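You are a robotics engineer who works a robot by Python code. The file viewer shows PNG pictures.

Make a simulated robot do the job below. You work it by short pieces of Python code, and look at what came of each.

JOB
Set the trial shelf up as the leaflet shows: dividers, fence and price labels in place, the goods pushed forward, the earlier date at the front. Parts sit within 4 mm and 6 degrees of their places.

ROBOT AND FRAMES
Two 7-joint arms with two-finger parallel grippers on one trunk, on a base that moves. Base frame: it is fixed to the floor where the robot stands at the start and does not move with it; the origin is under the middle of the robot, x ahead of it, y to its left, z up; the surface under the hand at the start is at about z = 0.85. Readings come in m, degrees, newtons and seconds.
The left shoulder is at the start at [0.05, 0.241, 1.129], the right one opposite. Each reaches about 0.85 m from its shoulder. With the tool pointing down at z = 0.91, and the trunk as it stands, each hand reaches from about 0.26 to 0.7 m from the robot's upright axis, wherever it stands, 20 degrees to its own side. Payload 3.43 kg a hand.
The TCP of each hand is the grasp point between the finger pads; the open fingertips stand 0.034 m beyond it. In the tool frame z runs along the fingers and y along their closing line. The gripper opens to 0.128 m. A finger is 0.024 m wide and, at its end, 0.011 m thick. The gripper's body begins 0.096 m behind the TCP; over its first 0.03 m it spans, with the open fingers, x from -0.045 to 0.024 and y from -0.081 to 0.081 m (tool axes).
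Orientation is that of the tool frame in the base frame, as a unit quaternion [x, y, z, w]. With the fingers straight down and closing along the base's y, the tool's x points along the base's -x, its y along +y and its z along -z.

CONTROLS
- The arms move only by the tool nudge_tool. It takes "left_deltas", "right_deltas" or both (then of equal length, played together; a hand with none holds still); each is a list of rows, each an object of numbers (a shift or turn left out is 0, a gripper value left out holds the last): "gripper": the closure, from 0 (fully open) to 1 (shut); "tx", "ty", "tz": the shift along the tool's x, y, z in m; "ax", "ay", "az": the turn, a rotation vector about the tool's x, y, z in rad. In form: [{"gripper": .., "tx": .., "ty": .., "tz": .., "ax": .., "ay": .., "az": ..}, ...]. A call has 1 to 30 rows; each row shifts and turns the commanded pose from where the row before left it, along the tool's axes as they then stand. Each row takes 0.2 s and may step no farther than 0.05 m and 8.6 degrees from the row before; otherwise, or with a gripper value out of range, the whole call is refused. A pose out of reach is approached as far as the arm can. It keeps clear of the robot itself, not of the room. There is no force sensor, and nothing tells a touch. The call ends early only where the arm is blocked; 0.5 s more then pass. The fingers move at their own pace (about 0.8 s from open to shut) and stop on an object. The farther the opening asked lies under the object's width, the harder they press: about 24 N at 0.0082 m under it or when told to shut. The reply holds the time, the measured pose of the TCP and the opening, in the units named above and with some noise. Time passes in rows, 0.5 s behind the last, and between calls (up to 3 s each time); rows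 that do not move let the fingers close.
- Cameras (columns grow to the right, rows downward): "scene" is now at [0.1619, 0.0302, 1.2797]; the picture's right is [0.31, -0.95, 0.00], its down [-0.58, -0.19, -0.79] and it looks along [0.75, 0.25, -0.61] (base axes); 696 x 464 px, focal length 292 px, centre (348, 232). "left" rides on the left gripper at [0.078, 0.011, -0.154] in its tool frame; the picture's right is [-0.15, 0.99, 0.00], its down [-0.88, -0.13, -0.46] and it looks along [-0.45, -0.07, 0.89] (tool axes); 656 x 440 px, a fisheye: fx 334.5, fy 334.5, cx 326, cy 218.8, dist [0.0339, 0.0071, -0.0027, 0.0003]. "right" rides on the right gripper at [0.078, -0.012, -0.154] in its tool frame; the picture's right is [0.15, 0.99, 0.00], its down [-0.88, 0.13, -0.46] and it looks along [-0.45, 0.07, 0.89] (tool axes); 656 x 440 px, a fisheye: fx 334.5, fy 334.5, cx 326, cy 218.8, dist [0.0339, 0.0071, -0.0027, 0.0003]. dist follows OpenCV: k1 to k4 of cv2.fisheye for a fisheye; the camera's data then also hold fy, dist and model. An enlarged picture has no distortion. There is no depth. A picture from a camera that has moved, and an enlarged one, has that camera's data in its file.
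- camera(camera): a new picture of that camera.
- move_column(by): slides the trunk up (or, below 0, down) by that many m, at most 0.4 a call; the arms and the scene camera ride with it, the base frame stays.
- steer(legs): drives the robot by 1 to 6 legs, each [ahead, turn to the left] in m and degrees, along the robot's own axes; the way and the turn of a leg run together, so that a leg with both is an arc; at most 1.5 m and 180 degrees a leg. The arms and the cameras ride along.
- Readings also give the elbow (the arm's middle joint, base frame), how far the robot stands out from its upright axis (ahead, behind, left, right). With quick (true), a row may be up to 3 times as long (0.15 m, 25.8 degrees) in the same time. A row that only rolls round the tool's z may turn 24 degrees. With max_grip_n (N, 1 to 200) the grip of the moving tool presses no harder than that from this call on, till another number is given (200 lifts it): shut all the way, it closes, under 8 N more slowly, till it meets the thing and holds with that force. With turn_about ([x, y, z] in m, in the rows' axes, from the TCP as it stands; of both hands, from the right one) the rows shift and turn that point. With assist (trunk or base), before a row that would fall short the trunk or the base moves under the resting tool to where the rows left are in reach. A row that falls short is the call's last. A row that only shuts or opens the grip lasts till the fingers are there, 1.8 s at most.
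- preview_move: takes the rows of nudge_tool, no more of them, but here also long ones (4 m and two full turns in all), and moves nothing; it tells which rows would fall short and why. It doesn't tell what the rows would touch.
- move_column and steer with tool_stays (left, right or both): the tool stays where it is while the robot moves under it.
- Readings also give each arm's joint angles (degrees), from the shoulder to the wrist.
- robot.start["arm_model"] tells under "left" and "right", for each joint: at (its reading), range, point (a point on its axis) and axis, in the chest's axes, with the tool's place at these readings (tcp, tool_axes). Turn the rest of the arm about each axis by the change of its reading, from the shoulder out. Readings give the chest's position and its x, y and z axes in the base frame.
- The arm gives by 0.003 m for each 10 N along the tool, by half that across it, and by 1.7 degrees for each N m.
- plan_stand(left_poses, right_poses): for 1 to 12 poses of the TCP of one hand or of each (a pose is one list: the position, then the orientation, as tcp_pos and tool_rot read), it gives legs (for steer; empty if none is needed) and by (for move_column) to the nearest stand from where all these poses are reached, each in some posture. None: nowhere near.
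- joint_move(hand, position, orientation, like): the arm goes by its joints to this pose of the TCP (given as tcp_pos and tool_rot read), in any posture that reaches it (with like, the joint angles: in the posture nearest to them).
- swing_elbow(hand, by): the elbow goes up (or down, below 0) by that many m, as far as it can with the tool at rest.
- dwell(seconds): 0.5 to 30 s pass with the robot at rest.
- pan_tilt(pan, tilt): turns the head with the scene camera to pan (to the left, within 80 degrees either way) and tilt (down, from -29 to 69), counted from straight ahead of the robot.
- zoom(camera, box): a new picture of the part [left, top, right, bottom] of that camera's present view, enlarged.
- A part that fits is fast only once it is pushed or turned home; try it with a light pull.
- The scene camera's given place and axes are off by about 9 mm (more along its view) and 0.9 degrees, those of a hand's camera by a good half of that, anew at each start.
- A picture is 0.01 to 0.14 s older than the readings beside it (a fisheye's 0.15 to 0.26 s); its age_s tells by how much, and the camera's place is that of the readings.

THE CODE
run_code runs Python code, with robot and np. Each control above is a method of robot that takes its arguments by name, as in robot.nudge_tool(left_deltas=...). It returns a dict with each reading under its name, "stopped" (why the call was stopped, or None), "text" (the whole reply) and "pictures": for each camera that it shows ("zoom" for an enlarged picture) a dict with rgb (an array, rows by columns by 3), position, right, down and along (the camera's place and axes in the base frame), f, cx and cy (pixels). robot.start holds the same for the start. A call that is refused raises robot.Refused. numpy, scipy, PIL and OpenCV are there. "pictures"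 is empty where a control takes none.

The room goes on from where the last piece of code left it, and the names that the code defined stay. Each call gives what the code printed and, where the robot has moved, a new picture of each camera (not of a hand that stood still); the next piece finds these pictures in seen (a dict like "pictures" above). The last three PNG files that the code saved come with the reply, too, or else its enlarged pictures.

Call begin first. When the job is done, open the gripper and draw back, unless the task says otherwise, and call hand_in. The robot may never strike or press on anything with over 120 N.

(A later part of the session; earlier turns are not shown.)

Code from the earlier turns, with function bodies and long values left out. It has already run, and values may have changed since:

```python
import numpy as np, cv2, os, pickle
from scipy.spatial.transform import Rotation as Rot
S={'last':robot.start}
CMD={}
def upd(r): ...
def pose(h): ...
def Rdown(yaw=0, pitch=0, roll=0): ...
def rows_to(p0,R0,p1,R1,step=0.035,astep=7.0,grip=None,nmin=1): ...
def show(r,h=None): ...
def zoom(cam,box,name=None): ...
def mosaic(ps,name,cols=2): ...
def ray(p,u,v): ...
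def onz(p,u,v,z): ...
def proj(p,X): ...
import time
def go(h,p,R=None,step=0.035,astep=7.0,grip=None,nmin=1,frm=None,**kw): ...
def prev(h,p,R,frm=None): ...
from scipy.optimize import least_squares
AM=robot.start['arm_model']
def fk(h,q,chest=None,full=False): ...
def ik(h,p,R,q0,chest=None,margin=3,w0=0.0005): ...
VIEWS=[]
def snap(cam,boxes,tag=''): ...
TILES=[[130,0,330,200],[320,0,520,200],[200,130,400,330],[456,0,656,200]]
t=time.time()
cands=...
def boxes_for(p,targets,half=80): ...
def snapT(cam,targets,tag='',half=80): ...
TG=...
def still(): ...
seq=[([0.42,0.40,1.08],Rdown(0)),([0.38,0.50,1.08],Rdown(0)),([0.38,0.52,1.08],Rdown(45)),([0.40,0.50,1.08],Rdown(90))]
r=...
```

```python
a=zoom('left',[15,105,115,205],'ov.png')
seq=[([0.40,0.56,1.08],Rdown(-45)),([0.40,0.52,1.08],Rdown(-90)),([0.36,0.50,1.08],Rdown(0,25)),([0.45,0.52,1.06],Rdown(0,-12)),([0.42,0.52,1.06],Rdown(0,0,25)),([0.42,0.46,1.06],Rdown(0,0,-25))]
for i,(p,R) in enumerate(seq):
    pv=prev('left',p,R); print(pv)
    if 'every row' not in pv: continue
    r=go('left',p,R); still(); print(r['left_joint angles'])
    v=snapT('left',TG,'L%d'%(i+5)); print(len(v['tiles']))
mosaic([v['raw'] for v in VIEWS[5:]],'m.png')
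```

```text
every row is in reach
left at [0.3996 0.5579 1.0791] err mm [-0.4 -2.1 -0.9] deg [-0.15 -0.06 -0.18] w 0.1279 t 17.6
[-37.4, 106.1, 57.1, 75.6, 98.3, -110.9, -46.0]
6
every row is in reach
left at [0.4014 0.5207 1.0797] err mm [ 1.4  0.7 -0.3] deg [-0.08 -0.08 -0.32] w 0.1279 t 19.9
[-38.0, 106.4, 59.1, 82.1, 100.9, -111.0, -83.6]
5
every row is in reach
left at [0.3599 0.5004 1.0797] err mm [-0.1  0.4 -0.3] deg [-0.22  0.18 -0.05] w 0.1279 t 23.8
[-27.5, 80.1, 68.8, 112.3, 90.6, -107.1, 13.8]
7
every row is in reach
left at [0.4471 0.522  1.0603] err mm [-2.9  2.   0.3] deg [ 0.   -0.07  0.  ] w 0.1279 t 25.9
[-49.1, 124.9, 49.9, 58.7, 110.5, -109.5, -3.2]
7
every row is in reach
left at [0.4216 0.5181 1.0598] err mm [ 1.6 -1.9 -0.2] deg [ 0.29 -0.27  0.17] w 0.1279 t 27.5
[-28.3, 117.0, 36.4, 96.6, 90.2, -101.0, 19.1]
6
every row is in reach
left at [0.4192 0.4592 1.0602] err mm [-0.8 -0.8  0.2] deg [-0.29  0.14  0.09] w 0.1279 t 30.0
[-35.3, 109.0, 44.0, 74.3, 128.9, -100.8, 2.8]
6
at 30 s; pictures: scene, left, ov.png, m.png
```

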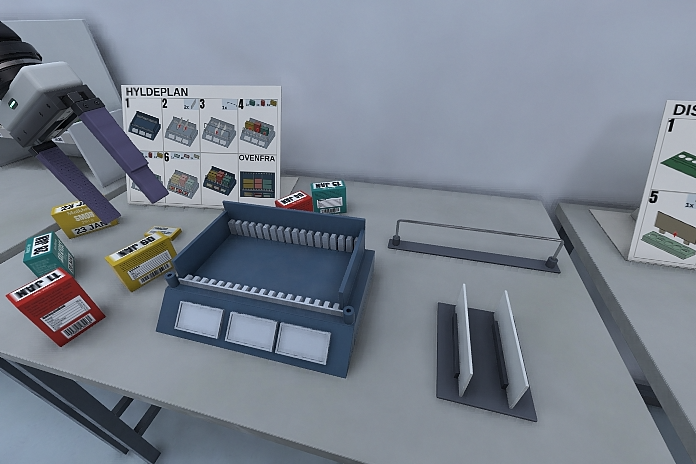

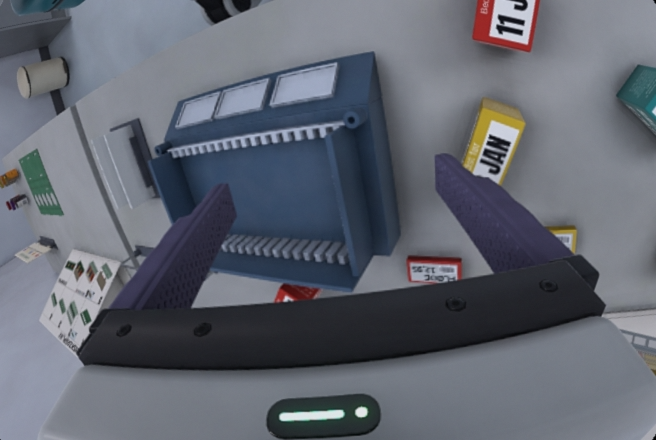

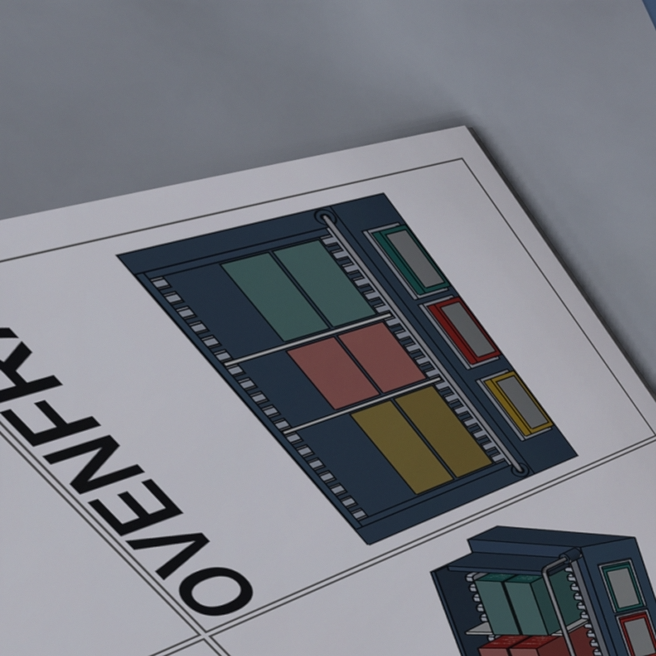

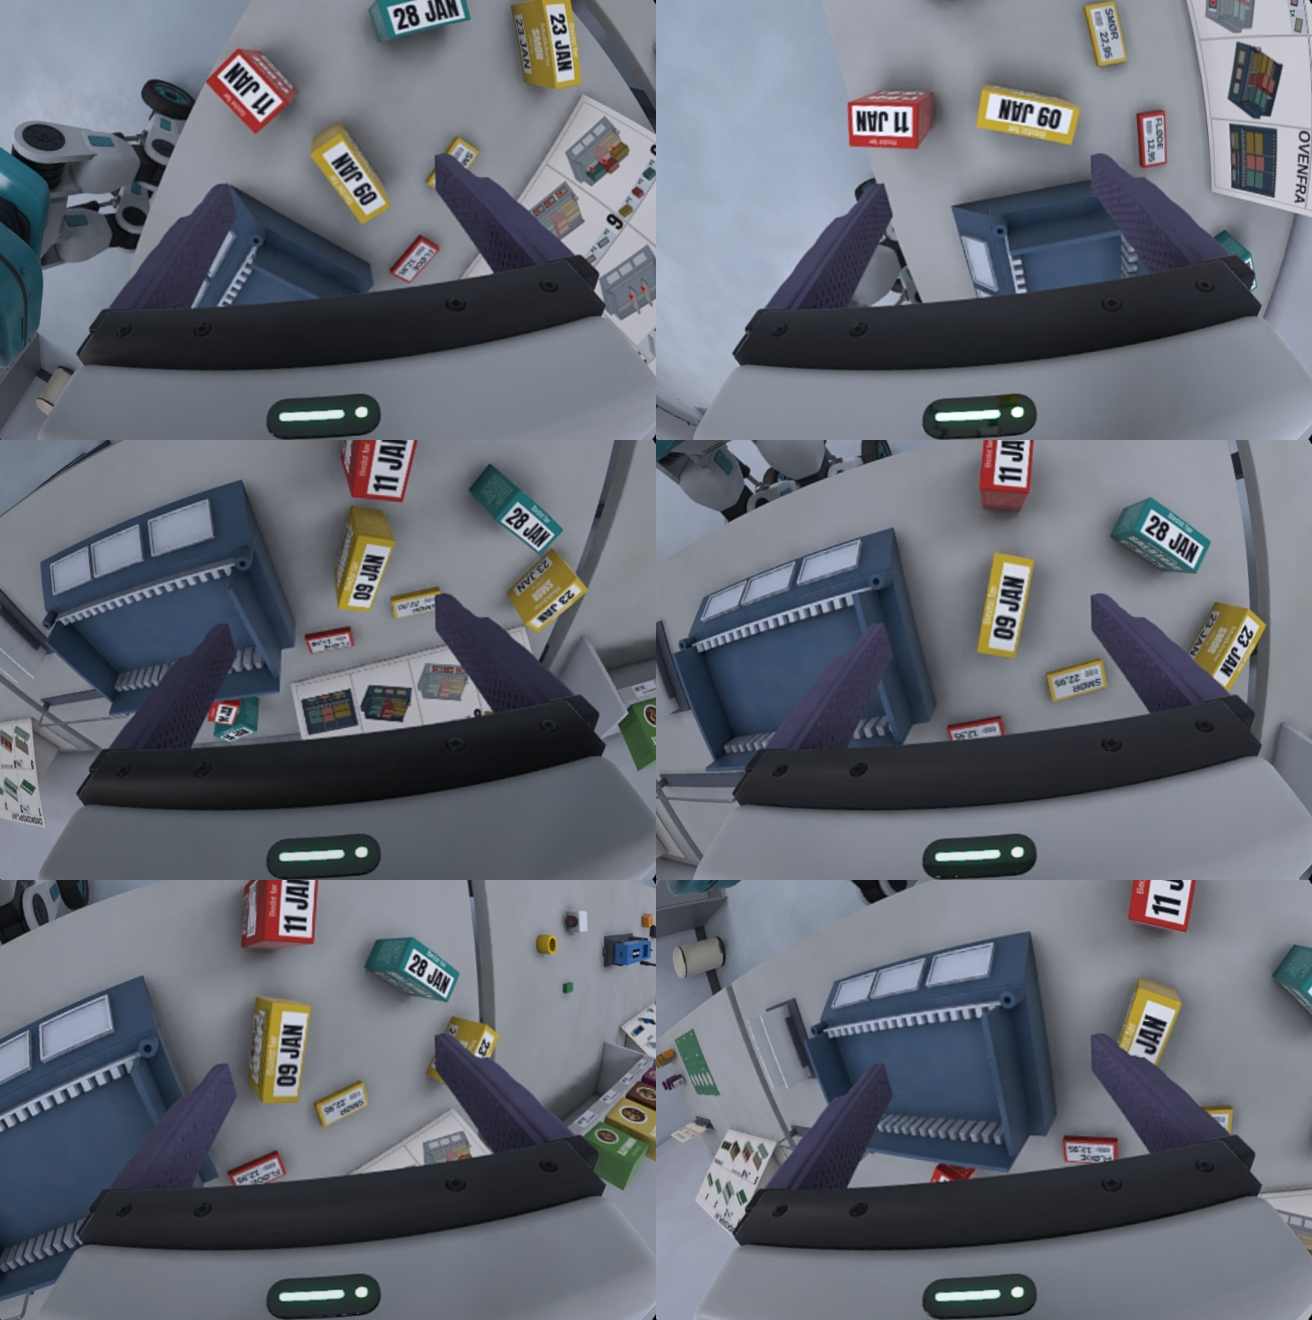

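```python
def Kof(p): return np.array([[p['f'],0,p['cx']],[0,p.get('fy',p['f']),p['cy']],[0,0,1.]])
def Rof(p):
    M=np.array([p['right'],p['down'],p['along']]).T
    U,_,Vt=np.linalg.svd(M); return U@Vt
sift=cv2.SIFT_create(contrastThreshold=0.03)
def tile_feats(t,z=0.9,res=0.0003):
    # warp to horizontal plane about the tile's centre
    H,W=t['rgb'].shape[:2]
    c=onz(t,W/2,H/2,z); n=800
    R=Rof(t); K=Kof(t)
    A=np.array([[0,-res,c[0]+res*n/2],[-res,0,c[1]+res*n/2],[0,0,z]])-np.outer(t['position'],[0,0,1])
    Hm=K@R.T@A
    g=cv2.cvtColor(t['rgb'],cv2.COLOR_RGB2GRAY)
    w=cv2.warpPerspective(g,Hm,(n,n),flags=cv2.INTER_CUBIC|cv2.WARP_INVERSE_MAP,borderMode=cv2.BORDER_REPLICATE)
    m=cv2.warpPerspective(np.full_like(g,255),Hm,(n,n),flags=cv2.INTER_NEAREST|cv2.WARP_INVERSE_MAP)
    m=cv2.erode(m,np.ones((15,15),np.uint8))
    kp,de=sift.detectAndCompute(w,m)
    if not kp: return np.zeros((0,3)),np.zeros((0,128),np.float32)
    keep=[i for i,k in enumerate(kp) if 2.5<k.size<20]
    uv=np.array([[kp[i].pt[0]-0.25,kp[i].pt[1]-0.25,1] for i in keep]).reshape(-1,3)
    px=(Hm@uv.T).T; px=px/px[:,2:]
    px[:,:2]+=0.5   # pixel centres at half-integers
    d=(np.linalg.inv(K)@px.T).T; d/=np.linalg.norm(d,axis=1)[:,None]
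    return d,de[keep]
def view_feats(v):
    if 'F' in v: return
    ds=[];des=[]
    for t in v['tiles']:
        d,de=tile_feats(t); ds.append(d);des.append(de)
    d=np.vstack(ds);de=np.vstack(des)
    # drop duplicates from overlapping tiles
    from scipy.spatial import cKDTree
    T=cKDTree(d); drop=set()
    for i,j in sorted(T.query_pairs(0.0012)):
        if i not in drop and np.linalg.norm(de[i]-de[j])<200: drop.add(j)
    k=[i for i in range(len(d)) if i not in drop]
    v['F']=(d[k],de[k])
for v in VIEWS: view_feats(v); print(v['tag'],len(v['F'][0]),end='; ')
def match(v1,v2,tol=0.008,poses=None):
    d1,e1=v1['F'];d2,e2=v2['F']
    bf=cv2.BFMatcher()
    ms=bf.knnMatch(e1,e2,k=2)
    (o1,R1),(o2,R2)=[(np.array(v['raw']['position']),Rof(v['raw'])) for v in (v1,v2)] if poses is None else poses
    out=[]
    for a,b in ms:
        if a.distance>0.7*b.distance or a.distance>230: continue
        r1=R1@d1[a.queryIdx];r2=R2@d2[a.trainIdx]
        s=np.linalg.lstsq(np.c_[r1,-r2],o2-o1,rcond=None)[0]
        P1=o1+s[0]*r1;P2=o2+s[1]*r2
        if np.linalg.norm(P1-P2)<tol and 0.82<P1[2]<1.15 and s.min()>0.1: out.append((a.queryIdx,a.trainIdx))
    return out
def tracks(views):
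    par={}
    def fd(x):
        while par.setdefault(x,x)!=x: x=par[x]
        return x
    for i in range(len(views)):
        for j in range(i+1,len(views)):
            for a,b in match(views[i],views[j]): par[fd((i,a))]=fd((j,b))
    g={}
    for x in list(par): g.setdefault(fd(x),[]).append(x)
    return [t for t in g.values() if len(t)>=3 and len(set(i for i,_ in t))==len(t)]
TR=tracks(VIEWS); print(len(TR),np.bincount([len(t) for t in TR]))
print(np.bincount([i for t in TR for i,_ in t]))
```

```text
L0 1763; L1 1582; L2 1697; L3 1601; L4 1040; L5 1196; L6 923; L7 2244; L8 1410; L9 1328; L10 757; 906 [  0   0   0 268 149 135 123  68  73  54  30   6]
[147 558 660 467 337 419 299 524 493 589 232]
at 30 s; pictures: none, as the robot has not moved
```

```python
CAL={'left':np.zeros(6),'right':np.zeros(6),'scene':np.zeros(6)}
def campose(p,cal,dv=None):
    R=Rof(p); o=np.array(p['position'])+R@cal[:3]; R=R@Rot.from_rotvec(cal[3:6]).as_matrix()
    if dv is not None:
        o=o+dv[:3]; R=Rot.from_rotvec(dv[3:]).as_matrix()@R
    return o,R
def tri(os_,ds):
    A=np.zeros((3,3));b=np.zeros(3)
    for o,d in zip(os_,ds):
        M=np.eye(3)-np.outer(d,d);A+=M;b+=M@o
    return np.linalg.solve(A,b)
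def BA(views,TR,cams,sp=0.0004,sr=0.001,iters=3,verbose=True):
    vi=np.array([i for t in TR for i,_ in t]); ti=np.array([k for k,t in enumerate(TR) for _ in t])
    D=np.array([views[i]['F'][0][j] for t in TR for i,j in t]); w=np.ones(len(vi))
    nc=len(cams); nv=len(views)
    def resid(x,ret=False):
        cal={c:x[6*k:6*k+6] for k,c in enumerate(cams)}; dv=x[6*nc:].reshape(nv,6)
        PR=[campose(v['raw'],cal.get(v['cam'],CAL[v['cam']]),dv[i]) for i,v in enumerate(views)]
        O=np.array([p[0] for p in PR])[vi]; R=np.array([p[1] for p in PR])[vi]
        d=np.einsum('nij,nj->ni',R,D)
        M=(np.eye(3)[None]-d[:,:,None]*d[:,None,:])*w[:,None,None]
        A=np.zeros((len(TR),3,3));b=np.zeros((len(TR),3))
        np.add.at(A,ti,M);np.add.at(b,ti,np.einsum('nij,nj->ni',M,O))
        X=np.linalg.solve(A+1e-9*np.eye(3),b[:,:,None])[:,:,0]
        e=X[ti]-O; e/=np.linalg.norm(e,axis=1)[:,None]
        r=(e-d)
        if ret: return X,np.linalg.norm(r,axis=1),PR
        pri=np.concatenate([np.r_[cal[c][:3]/0.006,cal[c][3:]/0.012] for c in cams])
        return np.r_[(r*np.sqrt(w)[:,None]).ravel()/0.0008,(dv[:,:3]/sp).ravel(),(dv[:,3:]/sr).ravel(),pri]
    x=np.r_[np.concatenate([CAL[c] for c in cams]),np.zeros(6*nv)]
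    for it in range(iters+1):
        s=least_squares(resid,x,x_scale=0.001,max_nfev=15); x=s.x
        X,e,PR=resid(x,True)
        w=1/(1+(e/max(2*np.median(e),0.0003))**2)**2
        if verbose: print(it,'median mrad',np.median(e)*1000)
    cov=np.linalg.inv(s.jac.T@s.jac); sd=np.sqrt(np.diag(cov))
    for k,c in enumerate(cams): print(c,'t mm',x[6*k:6*k+3]*1000,'r deg',np.degrees(x[6*k+3:6*k+6]),'sd',sd[6*k:6*k+3]*1000,np.degrees(sd[6*k+3:6*k+6]))
    dv=x[6*nc:].reshape(nv,6)
    if verbose:
        for v,d in zip(views,dv): print(v['tag'],(d[:3]*1000).round(2),np.degrees(d[3:]).round(3))
    return {c:x[6*k:6*k+6] for k,c in enumerate(cams)},dv,X
t=time.time();cal,dv,X=BA(VIEWS,TR,['left']);print(time.time()-t)
h,e=np.histogram(X[:,2],bins=np.arange(0.84,0.97,0.002)); print([(round(a,3),b) for a,b in zip(e,h) if b>4])
```

```text
0 median mrad 5.015823932764672
1 median mrad 0.14132508585971662
2 median mrad 0.11097606075206513
3 median mrad 0.10376388613483552
left t mm [-3.0807  4.9884 -4.9927] r deg [-0.0516 -0.3222 -0.2973] sd [0.2183 0.3138 0.5966] [0.0311 0.0388 0.0557]
L0 [0.17 0.32 0.49] [ 0.108 -0.031 -0.021]
L1 [-1.16 -0.2   1.13] [-0.07   0.022  0.065]
L2 [-0.26  0.   -0.75] [-0.1   -0.011  0.013]
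L3 [ 0.33 -0.12 -0.16] [0.082 0.035 0.029]
L4 [ 0.18 -0.28 -0.33] [ 0.03  -0.052  0.13 ]
L5 [0.18 0.11 0.61] [-0.04   0.001 -0.024]
L6 [-0.51 -0.35  0.06] [-0.026 -0.011 -0.027]
L7 [ 0.12  0.01 -0.23] [ 0.018  0.019 -0.084]
L8 [-0.11  0.34 -0.07] [ 0.049  0.098 -0.075]
L9 [ 0.43  0.07 -0.16] [ 0.11  -0.003  0.046]
L10 [ 0.63  0.09 -0.58] [-0.107 -0.022 -0.055]
11.40427851676941
[(np.float64(0.856), np.int64(8)), (np.float64(0.858), np.int64(17)), (np.float64(0.86), np.int64(92)), (np.float64(0.862), np.int64(111)), (np.float64(0.864), np.int64(6)), (np.float64(0.866), np.int64(8)), (np.float64(0.868), np.int64(13)), (np.float64(0.878), np.int64(6)), (np.float64(0.88), np.int64(7)), (np.float64(0.882), np.int64(11)), (np.float64(0.884), np.int64(5)), (np.float64(0.886), np.int64(8)), (np.float64(0.888), np.int64(7)), (np.float64(0.89), np.int64(11)), (np.float64(0.892), np.int64(19)), (np.float64(0.894), np.int64(12)), (np.float64(0.896), np.int64(9)), (np.float64(0.898), np.int64(9)), (np.float64(0.9), np.int64(6)), (np.float64(0.902), np.int64(6)), (np.float64(0.904), np.int64(6)), (np.float64(0.906), np.int64(15)), (np.float64(0.908), np.int64(5)), (np.float64(0.91), np.int64(17)), (np.float64(0.912), np.int64(10)), (np.float64(0.916), np.int64(117)), (np.float64(0.918), np.int64(79)), (np.float64(0.92), np.int64(115)), (np.float64(0.922), np.int64(43)), (np.float64(0.946), np.int64(9)), (np.float64(0.948), np.int64(80))]
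at 30 s; pictures: none, as the robot has not moved
```

```python
CAL['left']=cal['left']
for v,d in zip(VIEWS,dv): v['dv']=d
r=go('left',[0.44,0.30,1.06],Rdown(5))
for k in range(3):
    r=still(); print('dwell',r['left_tcp_pos'],r['left_tool_rot'])
for dx in [0,0,0.003,0.003,-0.003,-0.003,0.001,0.001,0.001,-0.003]:
    r=upd(robot.nudge_tool(left_deltas=[dict(ty=dx)])); print(dx,r['left_tcp_pos'],r['left_tool_rot'],r['left_joint angles'])
```

```text
left at [0.4428 0.3037 1.0607] err mm [2.8 3.7 0.7] deg [ 0.35 -0.1   0.04] w 0.1279 t 32.0
dwell [0.443, 0.3034, 1.0611] [-0.044, 0.999, 0.003, 0.001]
dwell [0.443, 0.3035, 1.0611] [-0.044, 0.999, 0.002, 0.001]
dwell [0.4429, 0.3035, 1.061] [-0.044, 0.999, 0.002, 0.001]
0 [0.443, 0.3035, 1.061] [-0.044, 0.999, 0.002, 0.001] [-35.5, 132.0, 45.8, 97.9, 122.8, -87.4, 40.4]
0 [0.443, 0.3035, 1.061] [-0.044, 0.999, 0.002, 0.001] [-35.5, 132.0, 45.8, 97.9, 122.8, -87.4, 40.4]
0.003 [0.4418, 0.3047, 1.0607] [-0.044, 0.999, 0.002, 0.001] [-35.3, 131.8, 45.7, 98.0, 122.6, -87.6, 40.2]
0.003 [0.4412, 0.3081, 1.0594] [-0.043, 0.999, 0.002, 0.001] [-35.2, 131.3, 45.5, 98.2, 122.4, -87.6, 40.0]
-0.003 [0.4428, 0.304, 1.0595] [-0.044, 0.999, 0.003, 0.001] [-35.4, 131.8, 45.6, 98.1, 122.6, -87.4, 40.3]
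-0.003 [0.4426, 0.3011, 1.0603] [-0.043, 0.999, 0.003, 0.001] [-35.4, 132.2, 45.8, 98.1, 122.9, -87.3, 40.6]
0.001 [0.4424, 0.3016, 1.0603] [-0.044, 0.999, 0.002, 0.001] [-35.4, 132.1, 45.7, 98.1, 122.9, -87.4, 40.5]
0.001 [0.4423, 0.3016, 1.0603] [-0.044, 0.999, 0.003, 0.001] [-35.3, 132.1, 45.7, 98.1, 122.9, -87.4, 40.5]
0.001 [0.4411, 0.304, 1.061] [-0.044, 0.999, 0.002, 0.001] [-35.3, 131.9, 45.7, 98.1, 122.8, -87.4, 40.5]
-0.003 [0.4406, 0.2987, 1.061] [-0.043, 0.999, 0.002, 0.001] [-35.3, 132.2, 45.8, 98.4, 123.0, -87.2, 40.9]
at 38 s; pictures: scene, left
```

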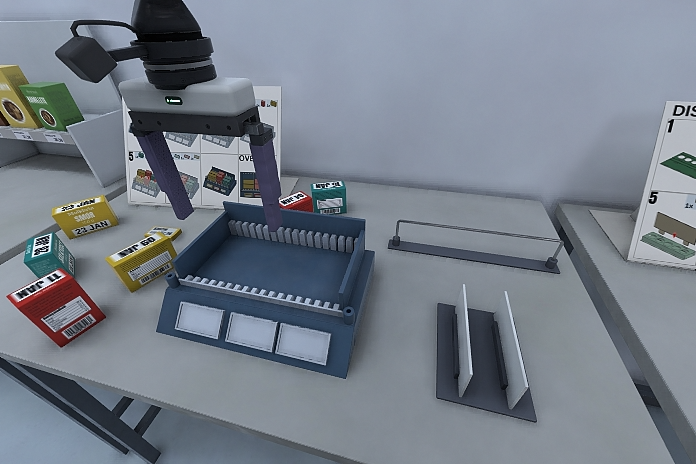

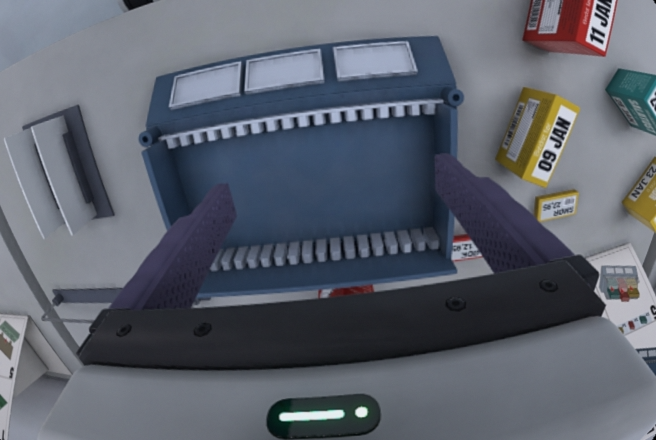

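```python
CMD['left']=(np.array([0.4420,0.3008,1.0605]),Rdown(5))
CMD['right']=pose('right')
def mv(h,p=None,R=None,step=0.035,astep=7.0,grip=None,nmin=1,quiet=False,hold=0,**kw):
    p0,R0=CMD[h]
    if R is None: R=R0
    if p is None: p=p0
    p=np.array(p,float)
    rows=rows_to(p0,R0,p,R,step,astep,grip,nmin)+[dict(tx=0.0)]*hold
    ok=True
    for i in range(0,len(rows),30):
        r=upd(robot.nudge_tool(**{h+'_deltas':rows[i:i+30]},**kw))
        if r['stopped']: print('STOPPED',r['stopped']); print(r['text']); ok=False; break
    pp,RR=pose(h)
    e=(pp-p)*1000; ea=np.degrees((RR*R.inv()).as_rotvec())
    CMD[h]=(p,R) if ok else (pp,RR)
    if not quiet: print(h,'at',pp,'err mm',e.round(1),'deg',ea.round(2),'w',r[h+'_grip_width'],'q',r[h+'_joint angles'])
    if not ok: raise RuntimeError('stopped')
    return r
def pv(h,p,R):
    return prev(h,p,R,CMD[h])
still()
TT=[[0.38,0.39,0.9],[0.40,0.14,0.9],[0.39,0.27,0.9],[0.57,0.37,0.92],[0.58,0.17,0.92],[0.58,0.27,0.92],[0.44,0.53,0.89],[0.57,0.58,0.86],[0.30,0.53,0.9],[0.38,0.66,0.89]]
v=snapT('left',TT,'T0',half=70)
mosaic(v['tiles'][:4],'m.png'); print(v['id'])
```

```text
11
at 38 s; pictures: scene, m.png
```

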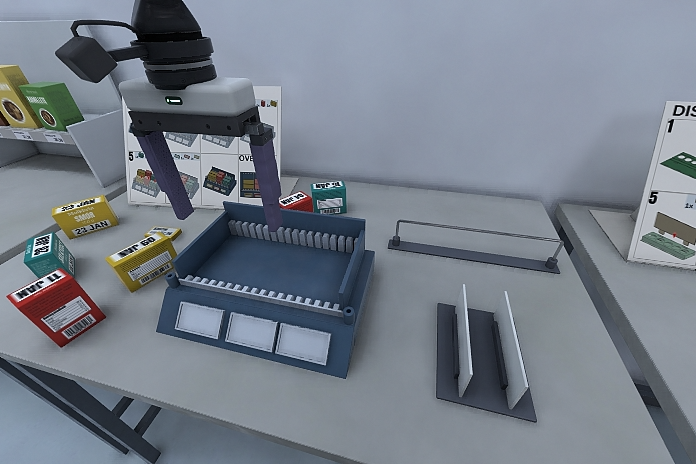

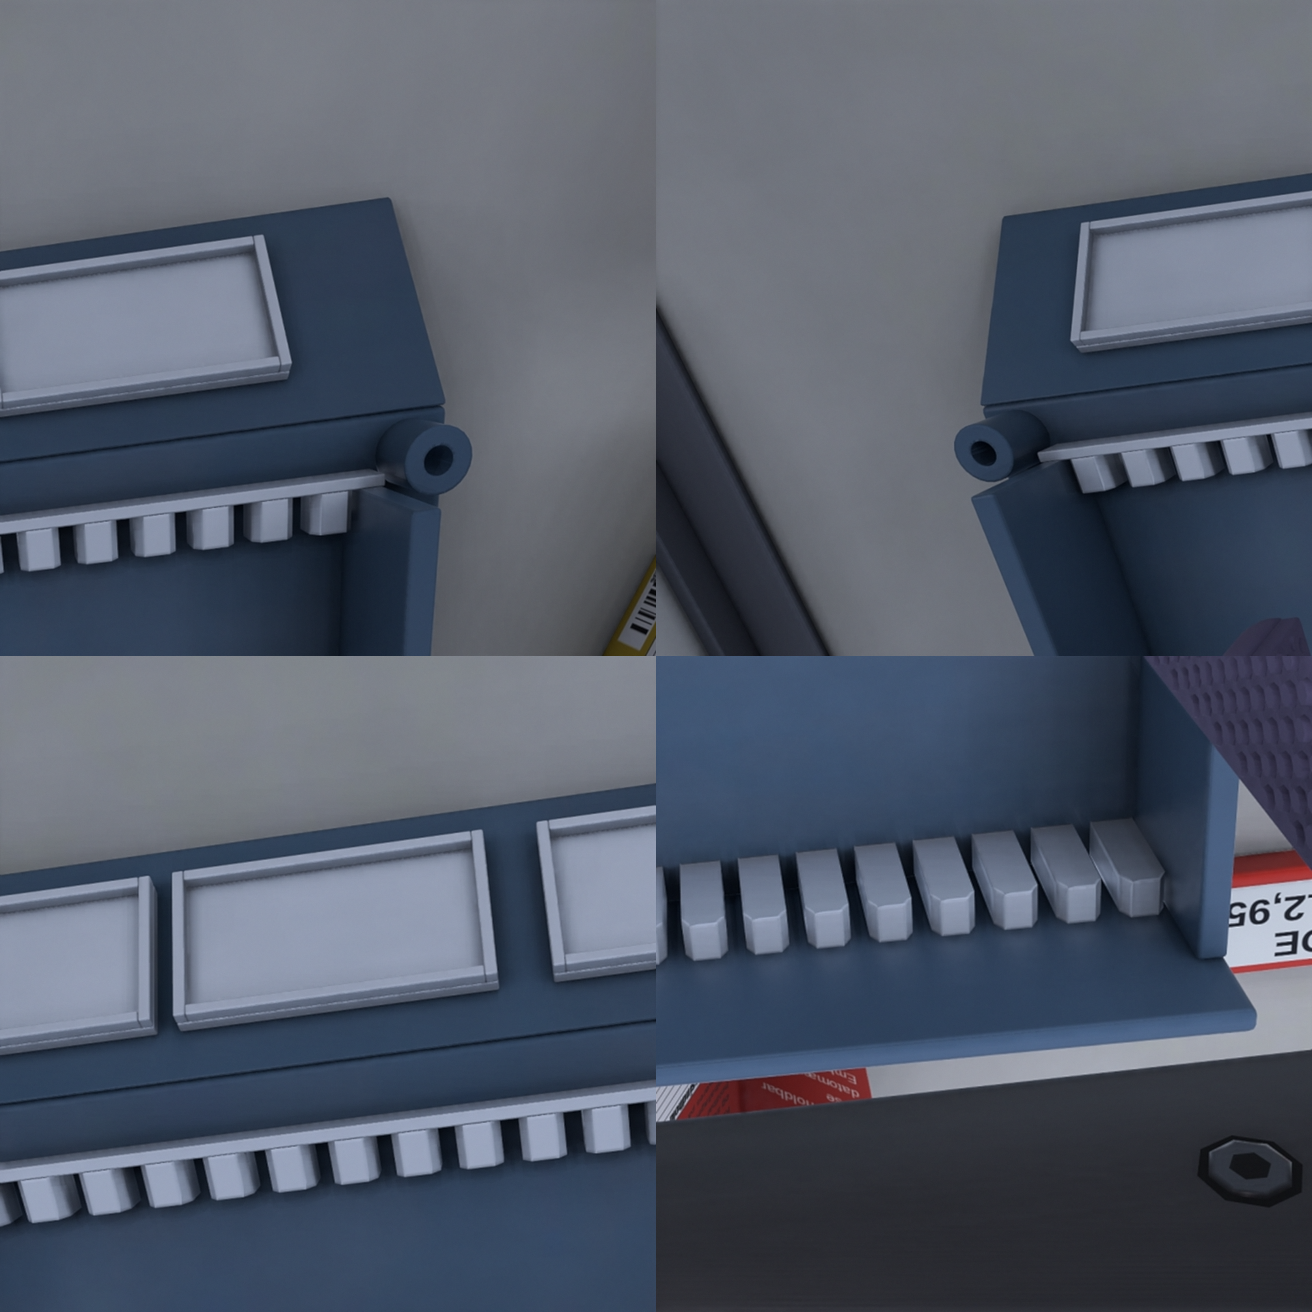

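```python
TT2=TT+[[0.69,0.27,0.9],[0.45,-0.09,0.9]]
v=snapT('scene',[[0.38,0.39,0.9],[0.40,0.14,0.9],[0.39,0.27,0.9],[0.57,0.37,0.92],[0.58,0.17,0.92],[0.44,0.53,0.89],[0.30,0.53,0.9],[0.38,0.66,0.89],[0.49,0.76,0.89],[0.72,0.28,0.92],[0.41,-0.09,0.9],[0.52,-0.09,0.9],[0.67,0.08,0.89],[0.69,-0.23,0.89],[0.7,0.55,0.92]],'S0',half=58)
seq=[([0.52,0.33,1.05],Rdown(5)),([0.46,0.30,1.06],Rdown(95)),([0.46,0.28,1.06],Rdown(-85)),([0.36,0.30,1.05],Rdown(5,25))]
for i,(p,R) in enumerate(seq):
    s=pv('left',p,R); print(s)
    if 'every row' not in s: continue
    r=mv('left',p,R,hold=2)
    v=snapT('left',TT2,'T%d'%(i+1),half=75); print(v['id'],len(v['tiles']))
mosaic([v['raw'] for v in VIEWS[13:]],'m.png')
```

```text
every row is in reach
left at [0.5186 0.3284 1.0502] err mm [-1.4 -1.6  0.2] deg [ 0.23  0.01 -0.07] w 0.1279 q [-45.8, 139.7, 46.1, 77.3, 123.6, -87.1, 28.3]
13 8
every row is in reach
left at [0.46   0.2993 1.0608] err mm [ 0.  -0.7  0.8] deg [ 0.41 -0.06 -0.06] w 0.1279 q [-34.2, 137.4, 40.3, 93.8, 126.9, -84.0, 126.6]
14 8
left hand would fall short: row 7, 8, 9, 10, 11, 12, 13, 14, 15, 16, 17, 18, 19, 20, 21, 22 (row 7: joint 2, 7 at its end (1 is at the shoulder); short by 0.002 m and 4.0 degrees; another posture of the arm reaches the last pose; with assist the robot looks for a place from which the rows are in reach)
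every row is in reach
left at [0.3593 0.2996 1.0507] err mm [-0.7 -0.4  0.7] deg [-0.09 -0.1  -0.32] w 0.1279 q [-14.6, 106.3, 44.3, 138.2, 99.9, -84.7, 62.9]
15 12
at 46 s; pictures: scene, left, m.png
```

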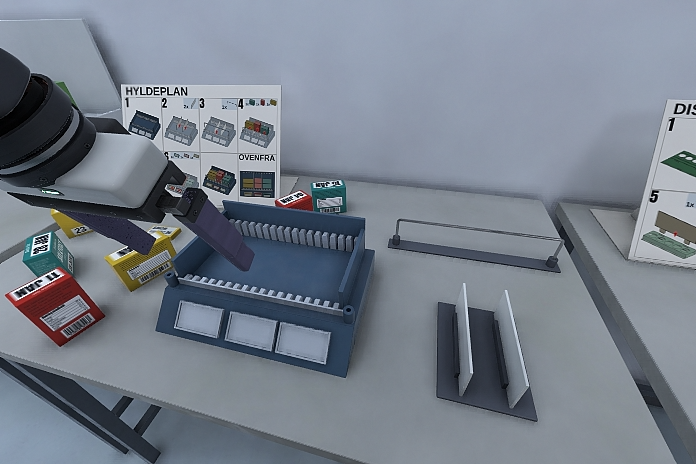

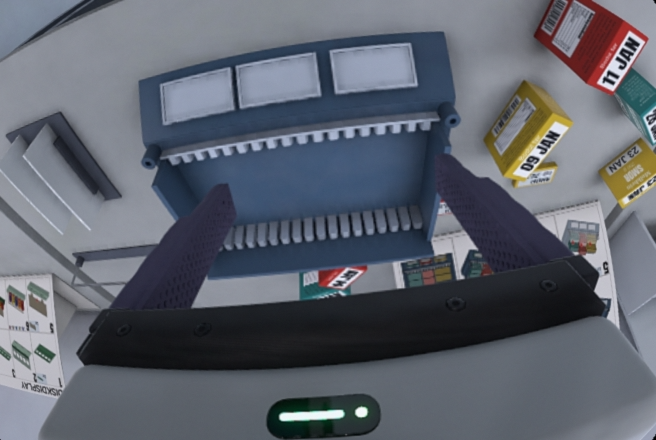

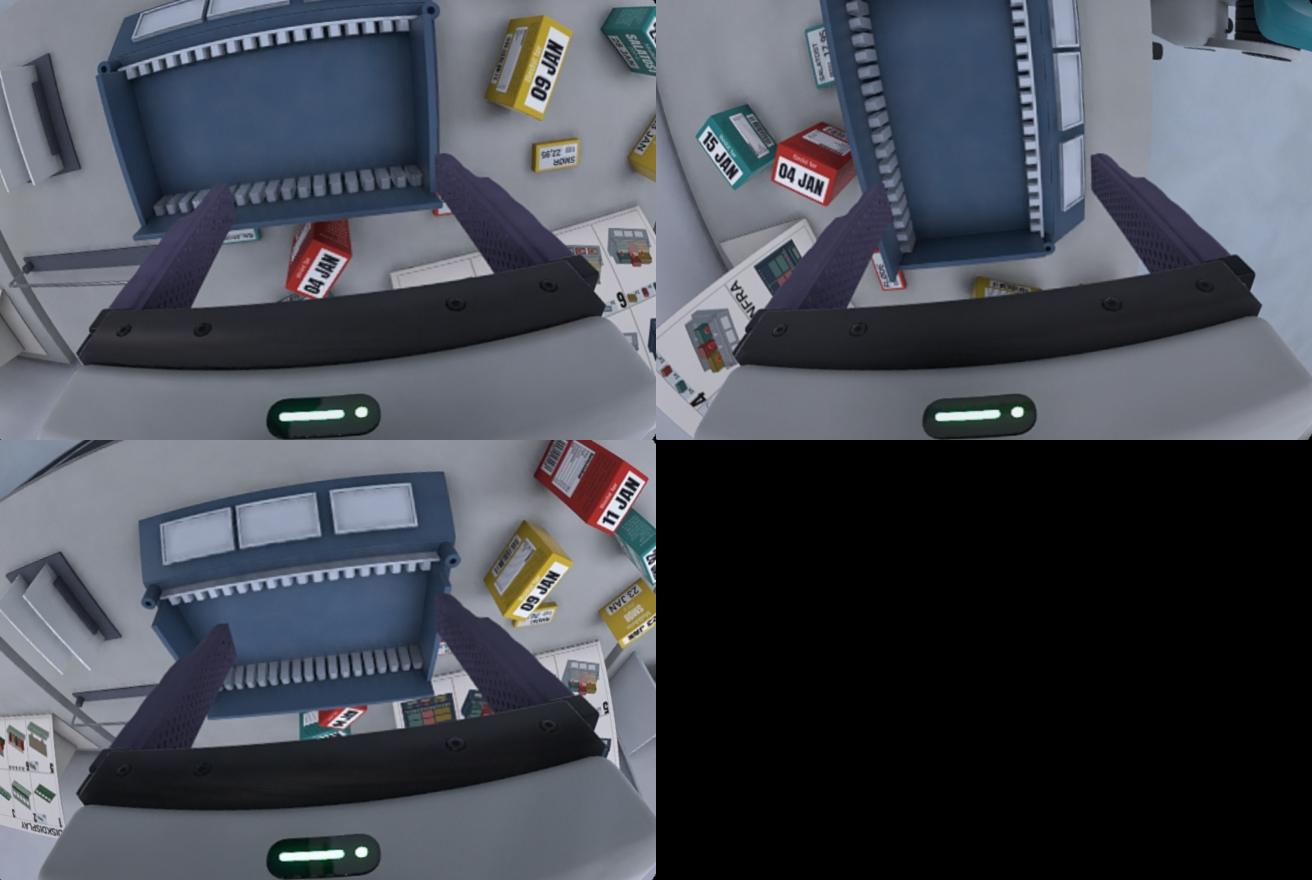

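```python
for v in VIEWS: view_feats(v)
def match(v1,v2,tol=0.012,poses=None):
    d1,e1=v1['F'];d2,e2=v2['F']
    if len(d1)<2 or len(d2)<2: return []
    ms=cv2.BFMatcher().knnMatch(e1,e2,k=2)
    (o1,R1),(o2,R2)=[campose(v['raw'],CAL[v['cam']],v.get('dv')) for v in (v1,v2)]
    tol=0.003 if all(np.any(CAL[v['cam']]!=0) for v in (v1,v2)) else 0.015
    out=[]
    for a,b in ms:
        if a.distance>0.7*b.distance or a.distance>230: continue
        r1=R1@d1[a.queryIdx];r2=R2@d2[a.trainIdx]
        s=np.linalg.lstsq(np.c_[r1,-r2],o2-o1,rcond=None)[0]
        P1=o1+s[0]*r1;P2=o2+s[1]*r2
        if np.linalg.norm(P1-P2)<tol and 0.82<P1[2]<1.15 and s.min()>0.1: out.append((a.queryIdx,a.trainIdx))
    return out
TR=tracks(VIEWS); print(len(TR)); print(np.bincount([i for t in TR for i,_ in t]))
cal,dv,X=BA(VIEWS,TR,['left','scene'],iters=4)
CAL.update(cal)
for v,d in zip(VIEWS,dv): v['dv']=d
```

```text
1338
[305 626 749 622 409 461 364 654 557 674 277 484 341 488 216 392]
0 median mrad 4.3035613464540505
1 median mrad 0.15127809942591136
2 median mrad 0.1243704760154779
3 median mrad 0.11485709714407363
4 median mrad 0.11121150609238042
left t mm [-3.0156  4.9205 -4.7436] r deg [-0.0266 -0.348  -0.2442] sd [0.1888 0.2769 0.4929] [0.0254 0.0301 0.0417]
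scene t mm [-0.663   7.5833 22.9955] r deg [ 0.2066 -0.3637  0.962 ] sd [0.6745 0.6735 0.7413] [0.0688 0.0721 0.0685]
L0 [-0.03  0.7   0.16] [0.201 0.029 0.025]
L1 [-1.31  0.28  1.  ] [-0.047  0.007  0.089]
L2 [-0.2   0.05 -0.8 ] [-0.085 -0.029  0.029]
L3 [ 0.35 -0.04 -0.29] [0.137 0.02  0.045]
L4 [-0.07  0.15 -0.42] [ 0.073 -0.038  0.152]
L5 [ 0.14 -0.19  0.58] [-0.067  0.004 -0.019]
L6 [-0.79 -0.57 -0.06] [-0.055  0.016 -0.019]
L7 [ 0.38  0.14 -0.17] [ 0.006 -0.024 -0.073]
L8 [-0.36  0.2  -0.12] [ 0.079  0.102 -0.054]
L9 [ 0.28  0.18 -0.18] [ 0.138 -0.043  0.056]
L10 [ 0.5   0.14 -0.5 ] [-0.099 -0.017 -0.036]
T0 [ 0.37 -0.42  0.58] [-0.059  0.012  0.018]
S0 [ 0.06  0.02 -0.09] [ 0.007  0.001 -0.002]
T1 [0.38 0.1  0.93] [-0.035  0.013  0.051]
T2 [ 0.48 -0.74 -0.28] [-0.108 -0.013 -0.15 ]
T4 [-0.16 -0.01 -0.34] [-0.019  0.042 -0.165]
at 46 s; pictures: none, as the robot has not moved
```

```python
def cp(t,v):
    o,R=campose(v['raw'],CAL[v['cam']],v.get('dv'))
    q=dict(t); q.update(position=o,right=R[:,0],down=R[:,1],along=R[:,2]); return q
def VT(vi,ti): return cp(VIEWS[vi]['tiles'][ti],VIEWS[vi])
def triP(obs):
    rs=[ray(p,u,v) for p,u,v in obs]
    X=tri([r[0] for r in rs],[r[1] for r in rs])
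    e=[np.linalg.norm(np.cross(X-o,d))*1000 for o,d in rs]
    return X,np.round(e,2)
print([t['rgb'].shape for t in VIEWS[12]['tiles']])
mosaic([VIEWS[12]['tiles'][i] for i in (0,1,2,3)],'m.png')
mosaic([VIEWS[13]['tiles'][i] for i in (0,1,3,4)],'m2.png')
```

```text
[(464, 696, 3), (464, 696, 3), (464, 696, 3), (464, 696, 3), (464, 696, 3), (464, 696, 3), (464, 696, 3), (464, 696, 3), (464, 696, 3), (464, 696, 3), (464, 696, 3), (464, 696, 3), (464, 696, 3), (464, 696, 3), (464, 696, 3)]
at 46 s; pictures: m.png, m2.png
```

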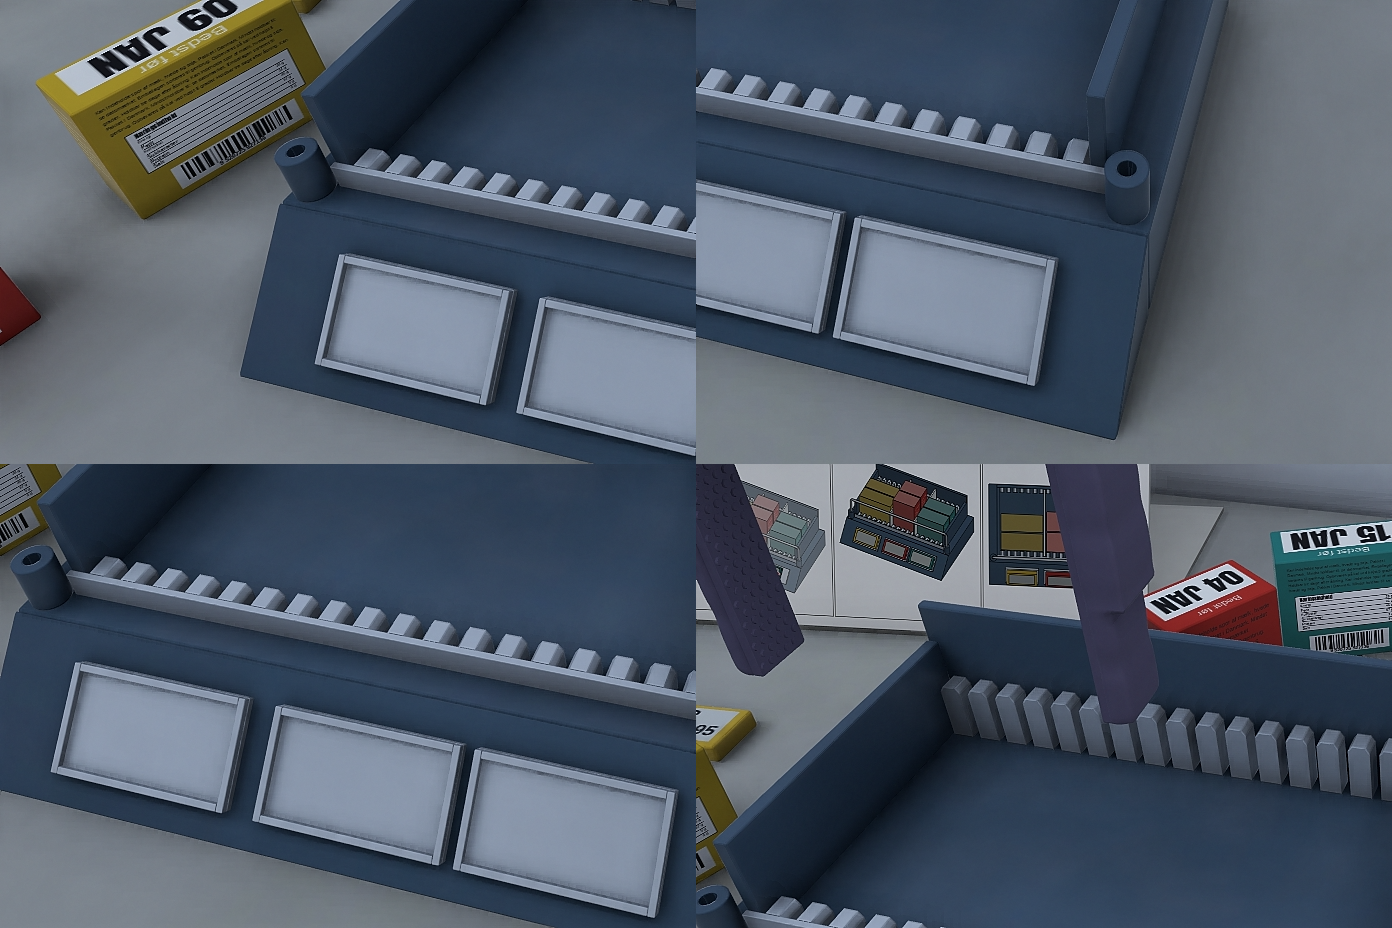

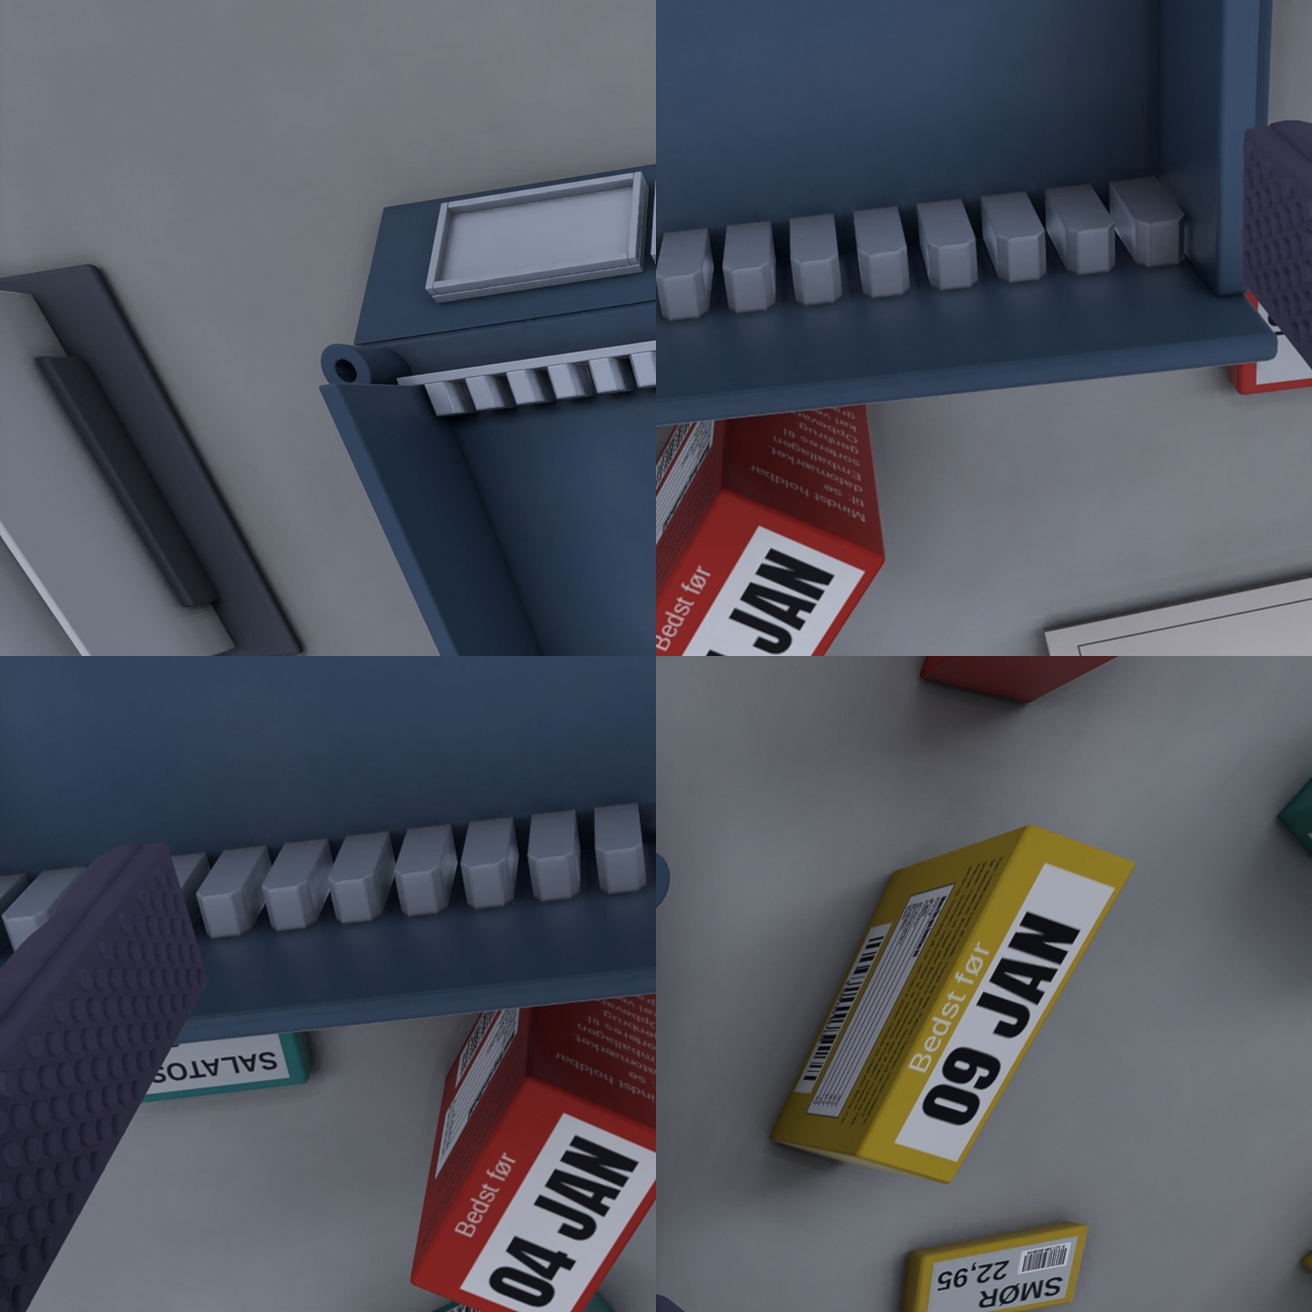

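```python
T0=lambda i:VT(11,i); S0=lambda i:VT(12,i); T1=lambda i:VT(13,i)
P={}
def T_(n,obs):
    X,e=triP(obs); P[n]=X; print(n,X,e); return X
T_('sockL',[(T0(0),438,457),(S0(0),296,150)])
T_('sockR',[(T0(1),327,453),(S0(1),431,167),(T1(0),346,370)])
T_('FL',[(T0(0),390,198),(S0(0),241,376)])
T_('FR',[(T0(1),347,216),(S0(1),419,439),(T1(0),384,208)])
T_('slopeTL',[(T0(0),443,404),(S0(0),279,206)])
T_('slopeTR',[(T0(1),326,404),(S0(1),451,236),(T1(0),355,341)])
T_('fL_bl',[(T0(0),262,235),(S0(0),315,363)])
T_('fL_tl',[(T0(0),291,364),(S0(0),340,256)])
T_('fR_br',[(T0(1),426,222),(S0(1),338,385),(T1(0),441,202)])
T_('fR_tr',[(T0(1),415,340),(S0(1),360,260),(T1(0),426,288)])
T_('fM_br',[(T0(2),173,215),(S0(2),440,401)])
T_('fM_bl',[(T0(2),482,174),(S0(2),253,357)])
T_('fM_tl',[(T0(2),497,319),(S0(2),276,243)])
T_('fM_tr',[(T0(2),173,361),(S0(2),463,281)])
T_('wallL_front_out',[(T0(0),440,509),(S0(0),303,94)])
T_('wallR_front_out',[(T0(1),316,497),(S0(1),409,98),(T1(0),319,386)])
T_('backL',[(T0(3),599,357),(S0(3),223,141),(T1(1),620,342)])
T_('tooth1_bot_l',[(T0(3),479,162),(S0(3),279,273),(T1(1),501,177)])
T_('tooth1_bot_r',[(T0(3),434,166),(S0(3),279,273),(T1(1),453,181)])
T_('tooth1_top',[(T0(3),489,242),(S0(3),262,216),(T1(1),508,244)])
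T_('railL',[(T0(0),384,477),(S0(0),332,162)])
T_('railR',[(T0(1),383,455),(T1(0),398,380)])
d=P['sockL']-P['sockR']; print(np.linalg.norm(d),np.degrees(np.arctan2(-d[0],d[1])))
d=P['FL']-P['FR']; print(np.linalg.norm(d),np.degrees(np.arctan2(-d[0],d[1])))
```

```text
sockL [0.4002 0.4161 0.9249] [0.31 0.31]
sockR [0.4198 0.1198 0.924 ] [0.23 0.44 0.26]
FL [0.3414 0.423  0.851 ] [0.13 0.13]
FR [0.3613 0.1064 0.8519] [0.38 0.29 0.11]
slopeTL [0.3899 0.4261 0.8997] [0.49 0.49]
slopeTR [0.4098 0.11   0.9009] [0.21 0.93 0.78]
fL_bl [0.3487 0.3852 0.8661] [0.01 0.01]
fL_tl [0.379  0.3878 0.8946] [0.09 0.09]
fR_br [0.3642 0.137  0.8659] [0.31 0.37 0.16]
fR_tr [0.3946 0.1387 0.8957] [0.31 0.62 0.31]
fM_br [0.3592 0.219  0.8653] [0.57 0.57]
fM_bl [0.3544 0.2957 0.8651] [0.07 0.07]
fM_tl [0.3848 0.2978 0.895 ] [0.19 0.19]
fM_tr [0.3899 0.2207 0.8956] [0.41 0.41]
wallL_front_out [0.4082 0.4079 0.9507] [0.39 0.39]
wallR_front_out [0.4256 0.1292 0.9506] [0.32 0.43 0.18]
backL [0.5571 0.4175 0.97  ] [0.45 0.18 0.29]
tooth1_bot_l [0.5526 0.4119 0.8918] [2.46 5.48 3.38]
tooth1_bot_r [0.5469 0.3994 0.9012] [0.18 0.52 0.36]
tooth1_top [0.5516 0.4046 0.9316] [0.69 1.39 0.76]
railL [0.4053 0.407  0.9157] [0.33 0.33]
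railR [0.4229 0.1294 0.9136] [0.01 0.01]
0.29703564802273785 3.770023916188919
0.3171973593358655 3.602516858385743
at 46 s; pictures: none, as the robot has not moved
```

```python
TRAY=dict(o=np.r_[(P['sockL']+P['sockR'])[:2]/2,0.0],yaw=3.68)
def Rt(): return Rot.from_euler('z',TRAY['yaw'],degrees=True)
def t2b(X): return Rt().apply(X)+TRAY['o']
def b2t(X): return Rt().inv().apply(np.array(X)-TRAY['o'])
for n in P: print(n,(b2t(P[n])*1000).round(1))
def ortho(pics,O,ex,ey,W,H,res):
    # image x along ex, image y along ey; O = top-left corner
    u,v=np.meshgrid(np.arange(W)+.5,np.arange(H)+.5)
    X=np.array(O)+res*(u.reshape(-1,1)*np.array(ex)+v.reshape(-1,1)*np.array(ey))
    out=np.zeros((H,W,3),np.uint8); best=np.full((H,W),-1.)
    for p in pics:
        uv=proj(p,X).astype(np.float32)-0.5; h,w=p['rgb'].shape[:2]
        mx=uv[:,0].reshape(H,W);my=uv[:,1].reshape(H,W)
        ok=(mx>0)&(mx<w-1)&(my>0)&(my<h-1)&(((X-p['position'])@p['along']).reshape(H,W)>0)
        im=cv2.remap(p['rgb'],mx,my,cv2.INTER_CUBIC)
        m=ok&(p['f']>best); out[m]=im[m]; best[m]=p['f']
    return out
def vp(v):
    if isinstance(v,int): v=VIEWS[v]
    return [cp(t,v) for t in v['tiles']]+[cp(v['raw'],v)]
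def gain(im,g=1.6): return np.clip(im.astype(float)*g,0,255).astype(np.uint8)
def otray(v,x0,x1,y0,y1,z,res=0.00025,grid=0.01,g=1.5):
    W=int((y1-y0)/res);H=int((x1-x0)/res)
    im=gain(ortho(vp(v),t2b([x1,y1,z]),Rt().apply([0,-1,0]),Rt().apply([-1,0,0]),W,H,res),g)
    for y in np.arange(np.ceil(y0/grid),np.floor(y1/grid)+1)*grid:
        u=int(round((y1-y)/res-0.5)); cv2.line(im,(u,0),(u,6),(255,255,0),1); cv2.line(im,(u,H-6),(u,H),(255,255,0),1)
        if round(y/grid)%2==0: cv2.putText(im,'%d'%round(y*1000),(u-12,18),0,0.35,(255,255,0),1)
    for x in np.arange(np.ceil(x0/grid),np.floor(x1/grid)+1)*grid:
        w=int(round((x1-x)/res-0.5)); cv2.line(im,(0,w),(6,w),(255,255,0),1); cv2.putText(im,'%d'%round(x*1000),(8,w+4),0,0.35,(255,255,0),1)
    return im
mosaic([otray(v,-0.012,0.028,-0.165,0.165,0.914) for v in (11,0,14,15,12)],'m.png',1)
mosaic([otray(v,0.12,0.165,-0.165,0.165,0.930) for v in (11,0,13,14,15,12)],'m2.png',1)
```

```text
sockL [ -0.2 148.5 924.9]
sockR [   0.2 -148.5  924. ]
FL [-58.5 159.1 851. ]
FR [ -58.9 -158.   851.9]
slopeTL [ -9.9 159.1 899.7]
slopeTR [ -10.3 -157.7  900.9]
fL_bl [-53.6 120.9 866.1]
fL_tl [-23.3 121.5 894.6]
fR_br [ -54.1 -127.7  865.9]
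fR_tr [ -23.7 -128.   895.7]
fM_br [-53.8 -45.6 865.3]
fM_bl [-53.7  31.2 865.1]
fM_tl [-23.2  31.4 895. ]
fM_tr [-23.1 -45.9 895.6]
wallL_front_out [  7.2 139.8 950.7]
wallR_front_out [   6.7 -139.5  950.6]
backL [156.4 139.8 970. ]
tooth1_bot_l [151.5 134.5 891.8]
tooth1_bot_r [145.1 122.4 901.2]
tooth1_top [150.1 127.3 931.6]
railL [  4.2 139.  915.7]
railR [   4.  -139.1  913.6]
at 46 s; pictures: m.png, m2.png
```

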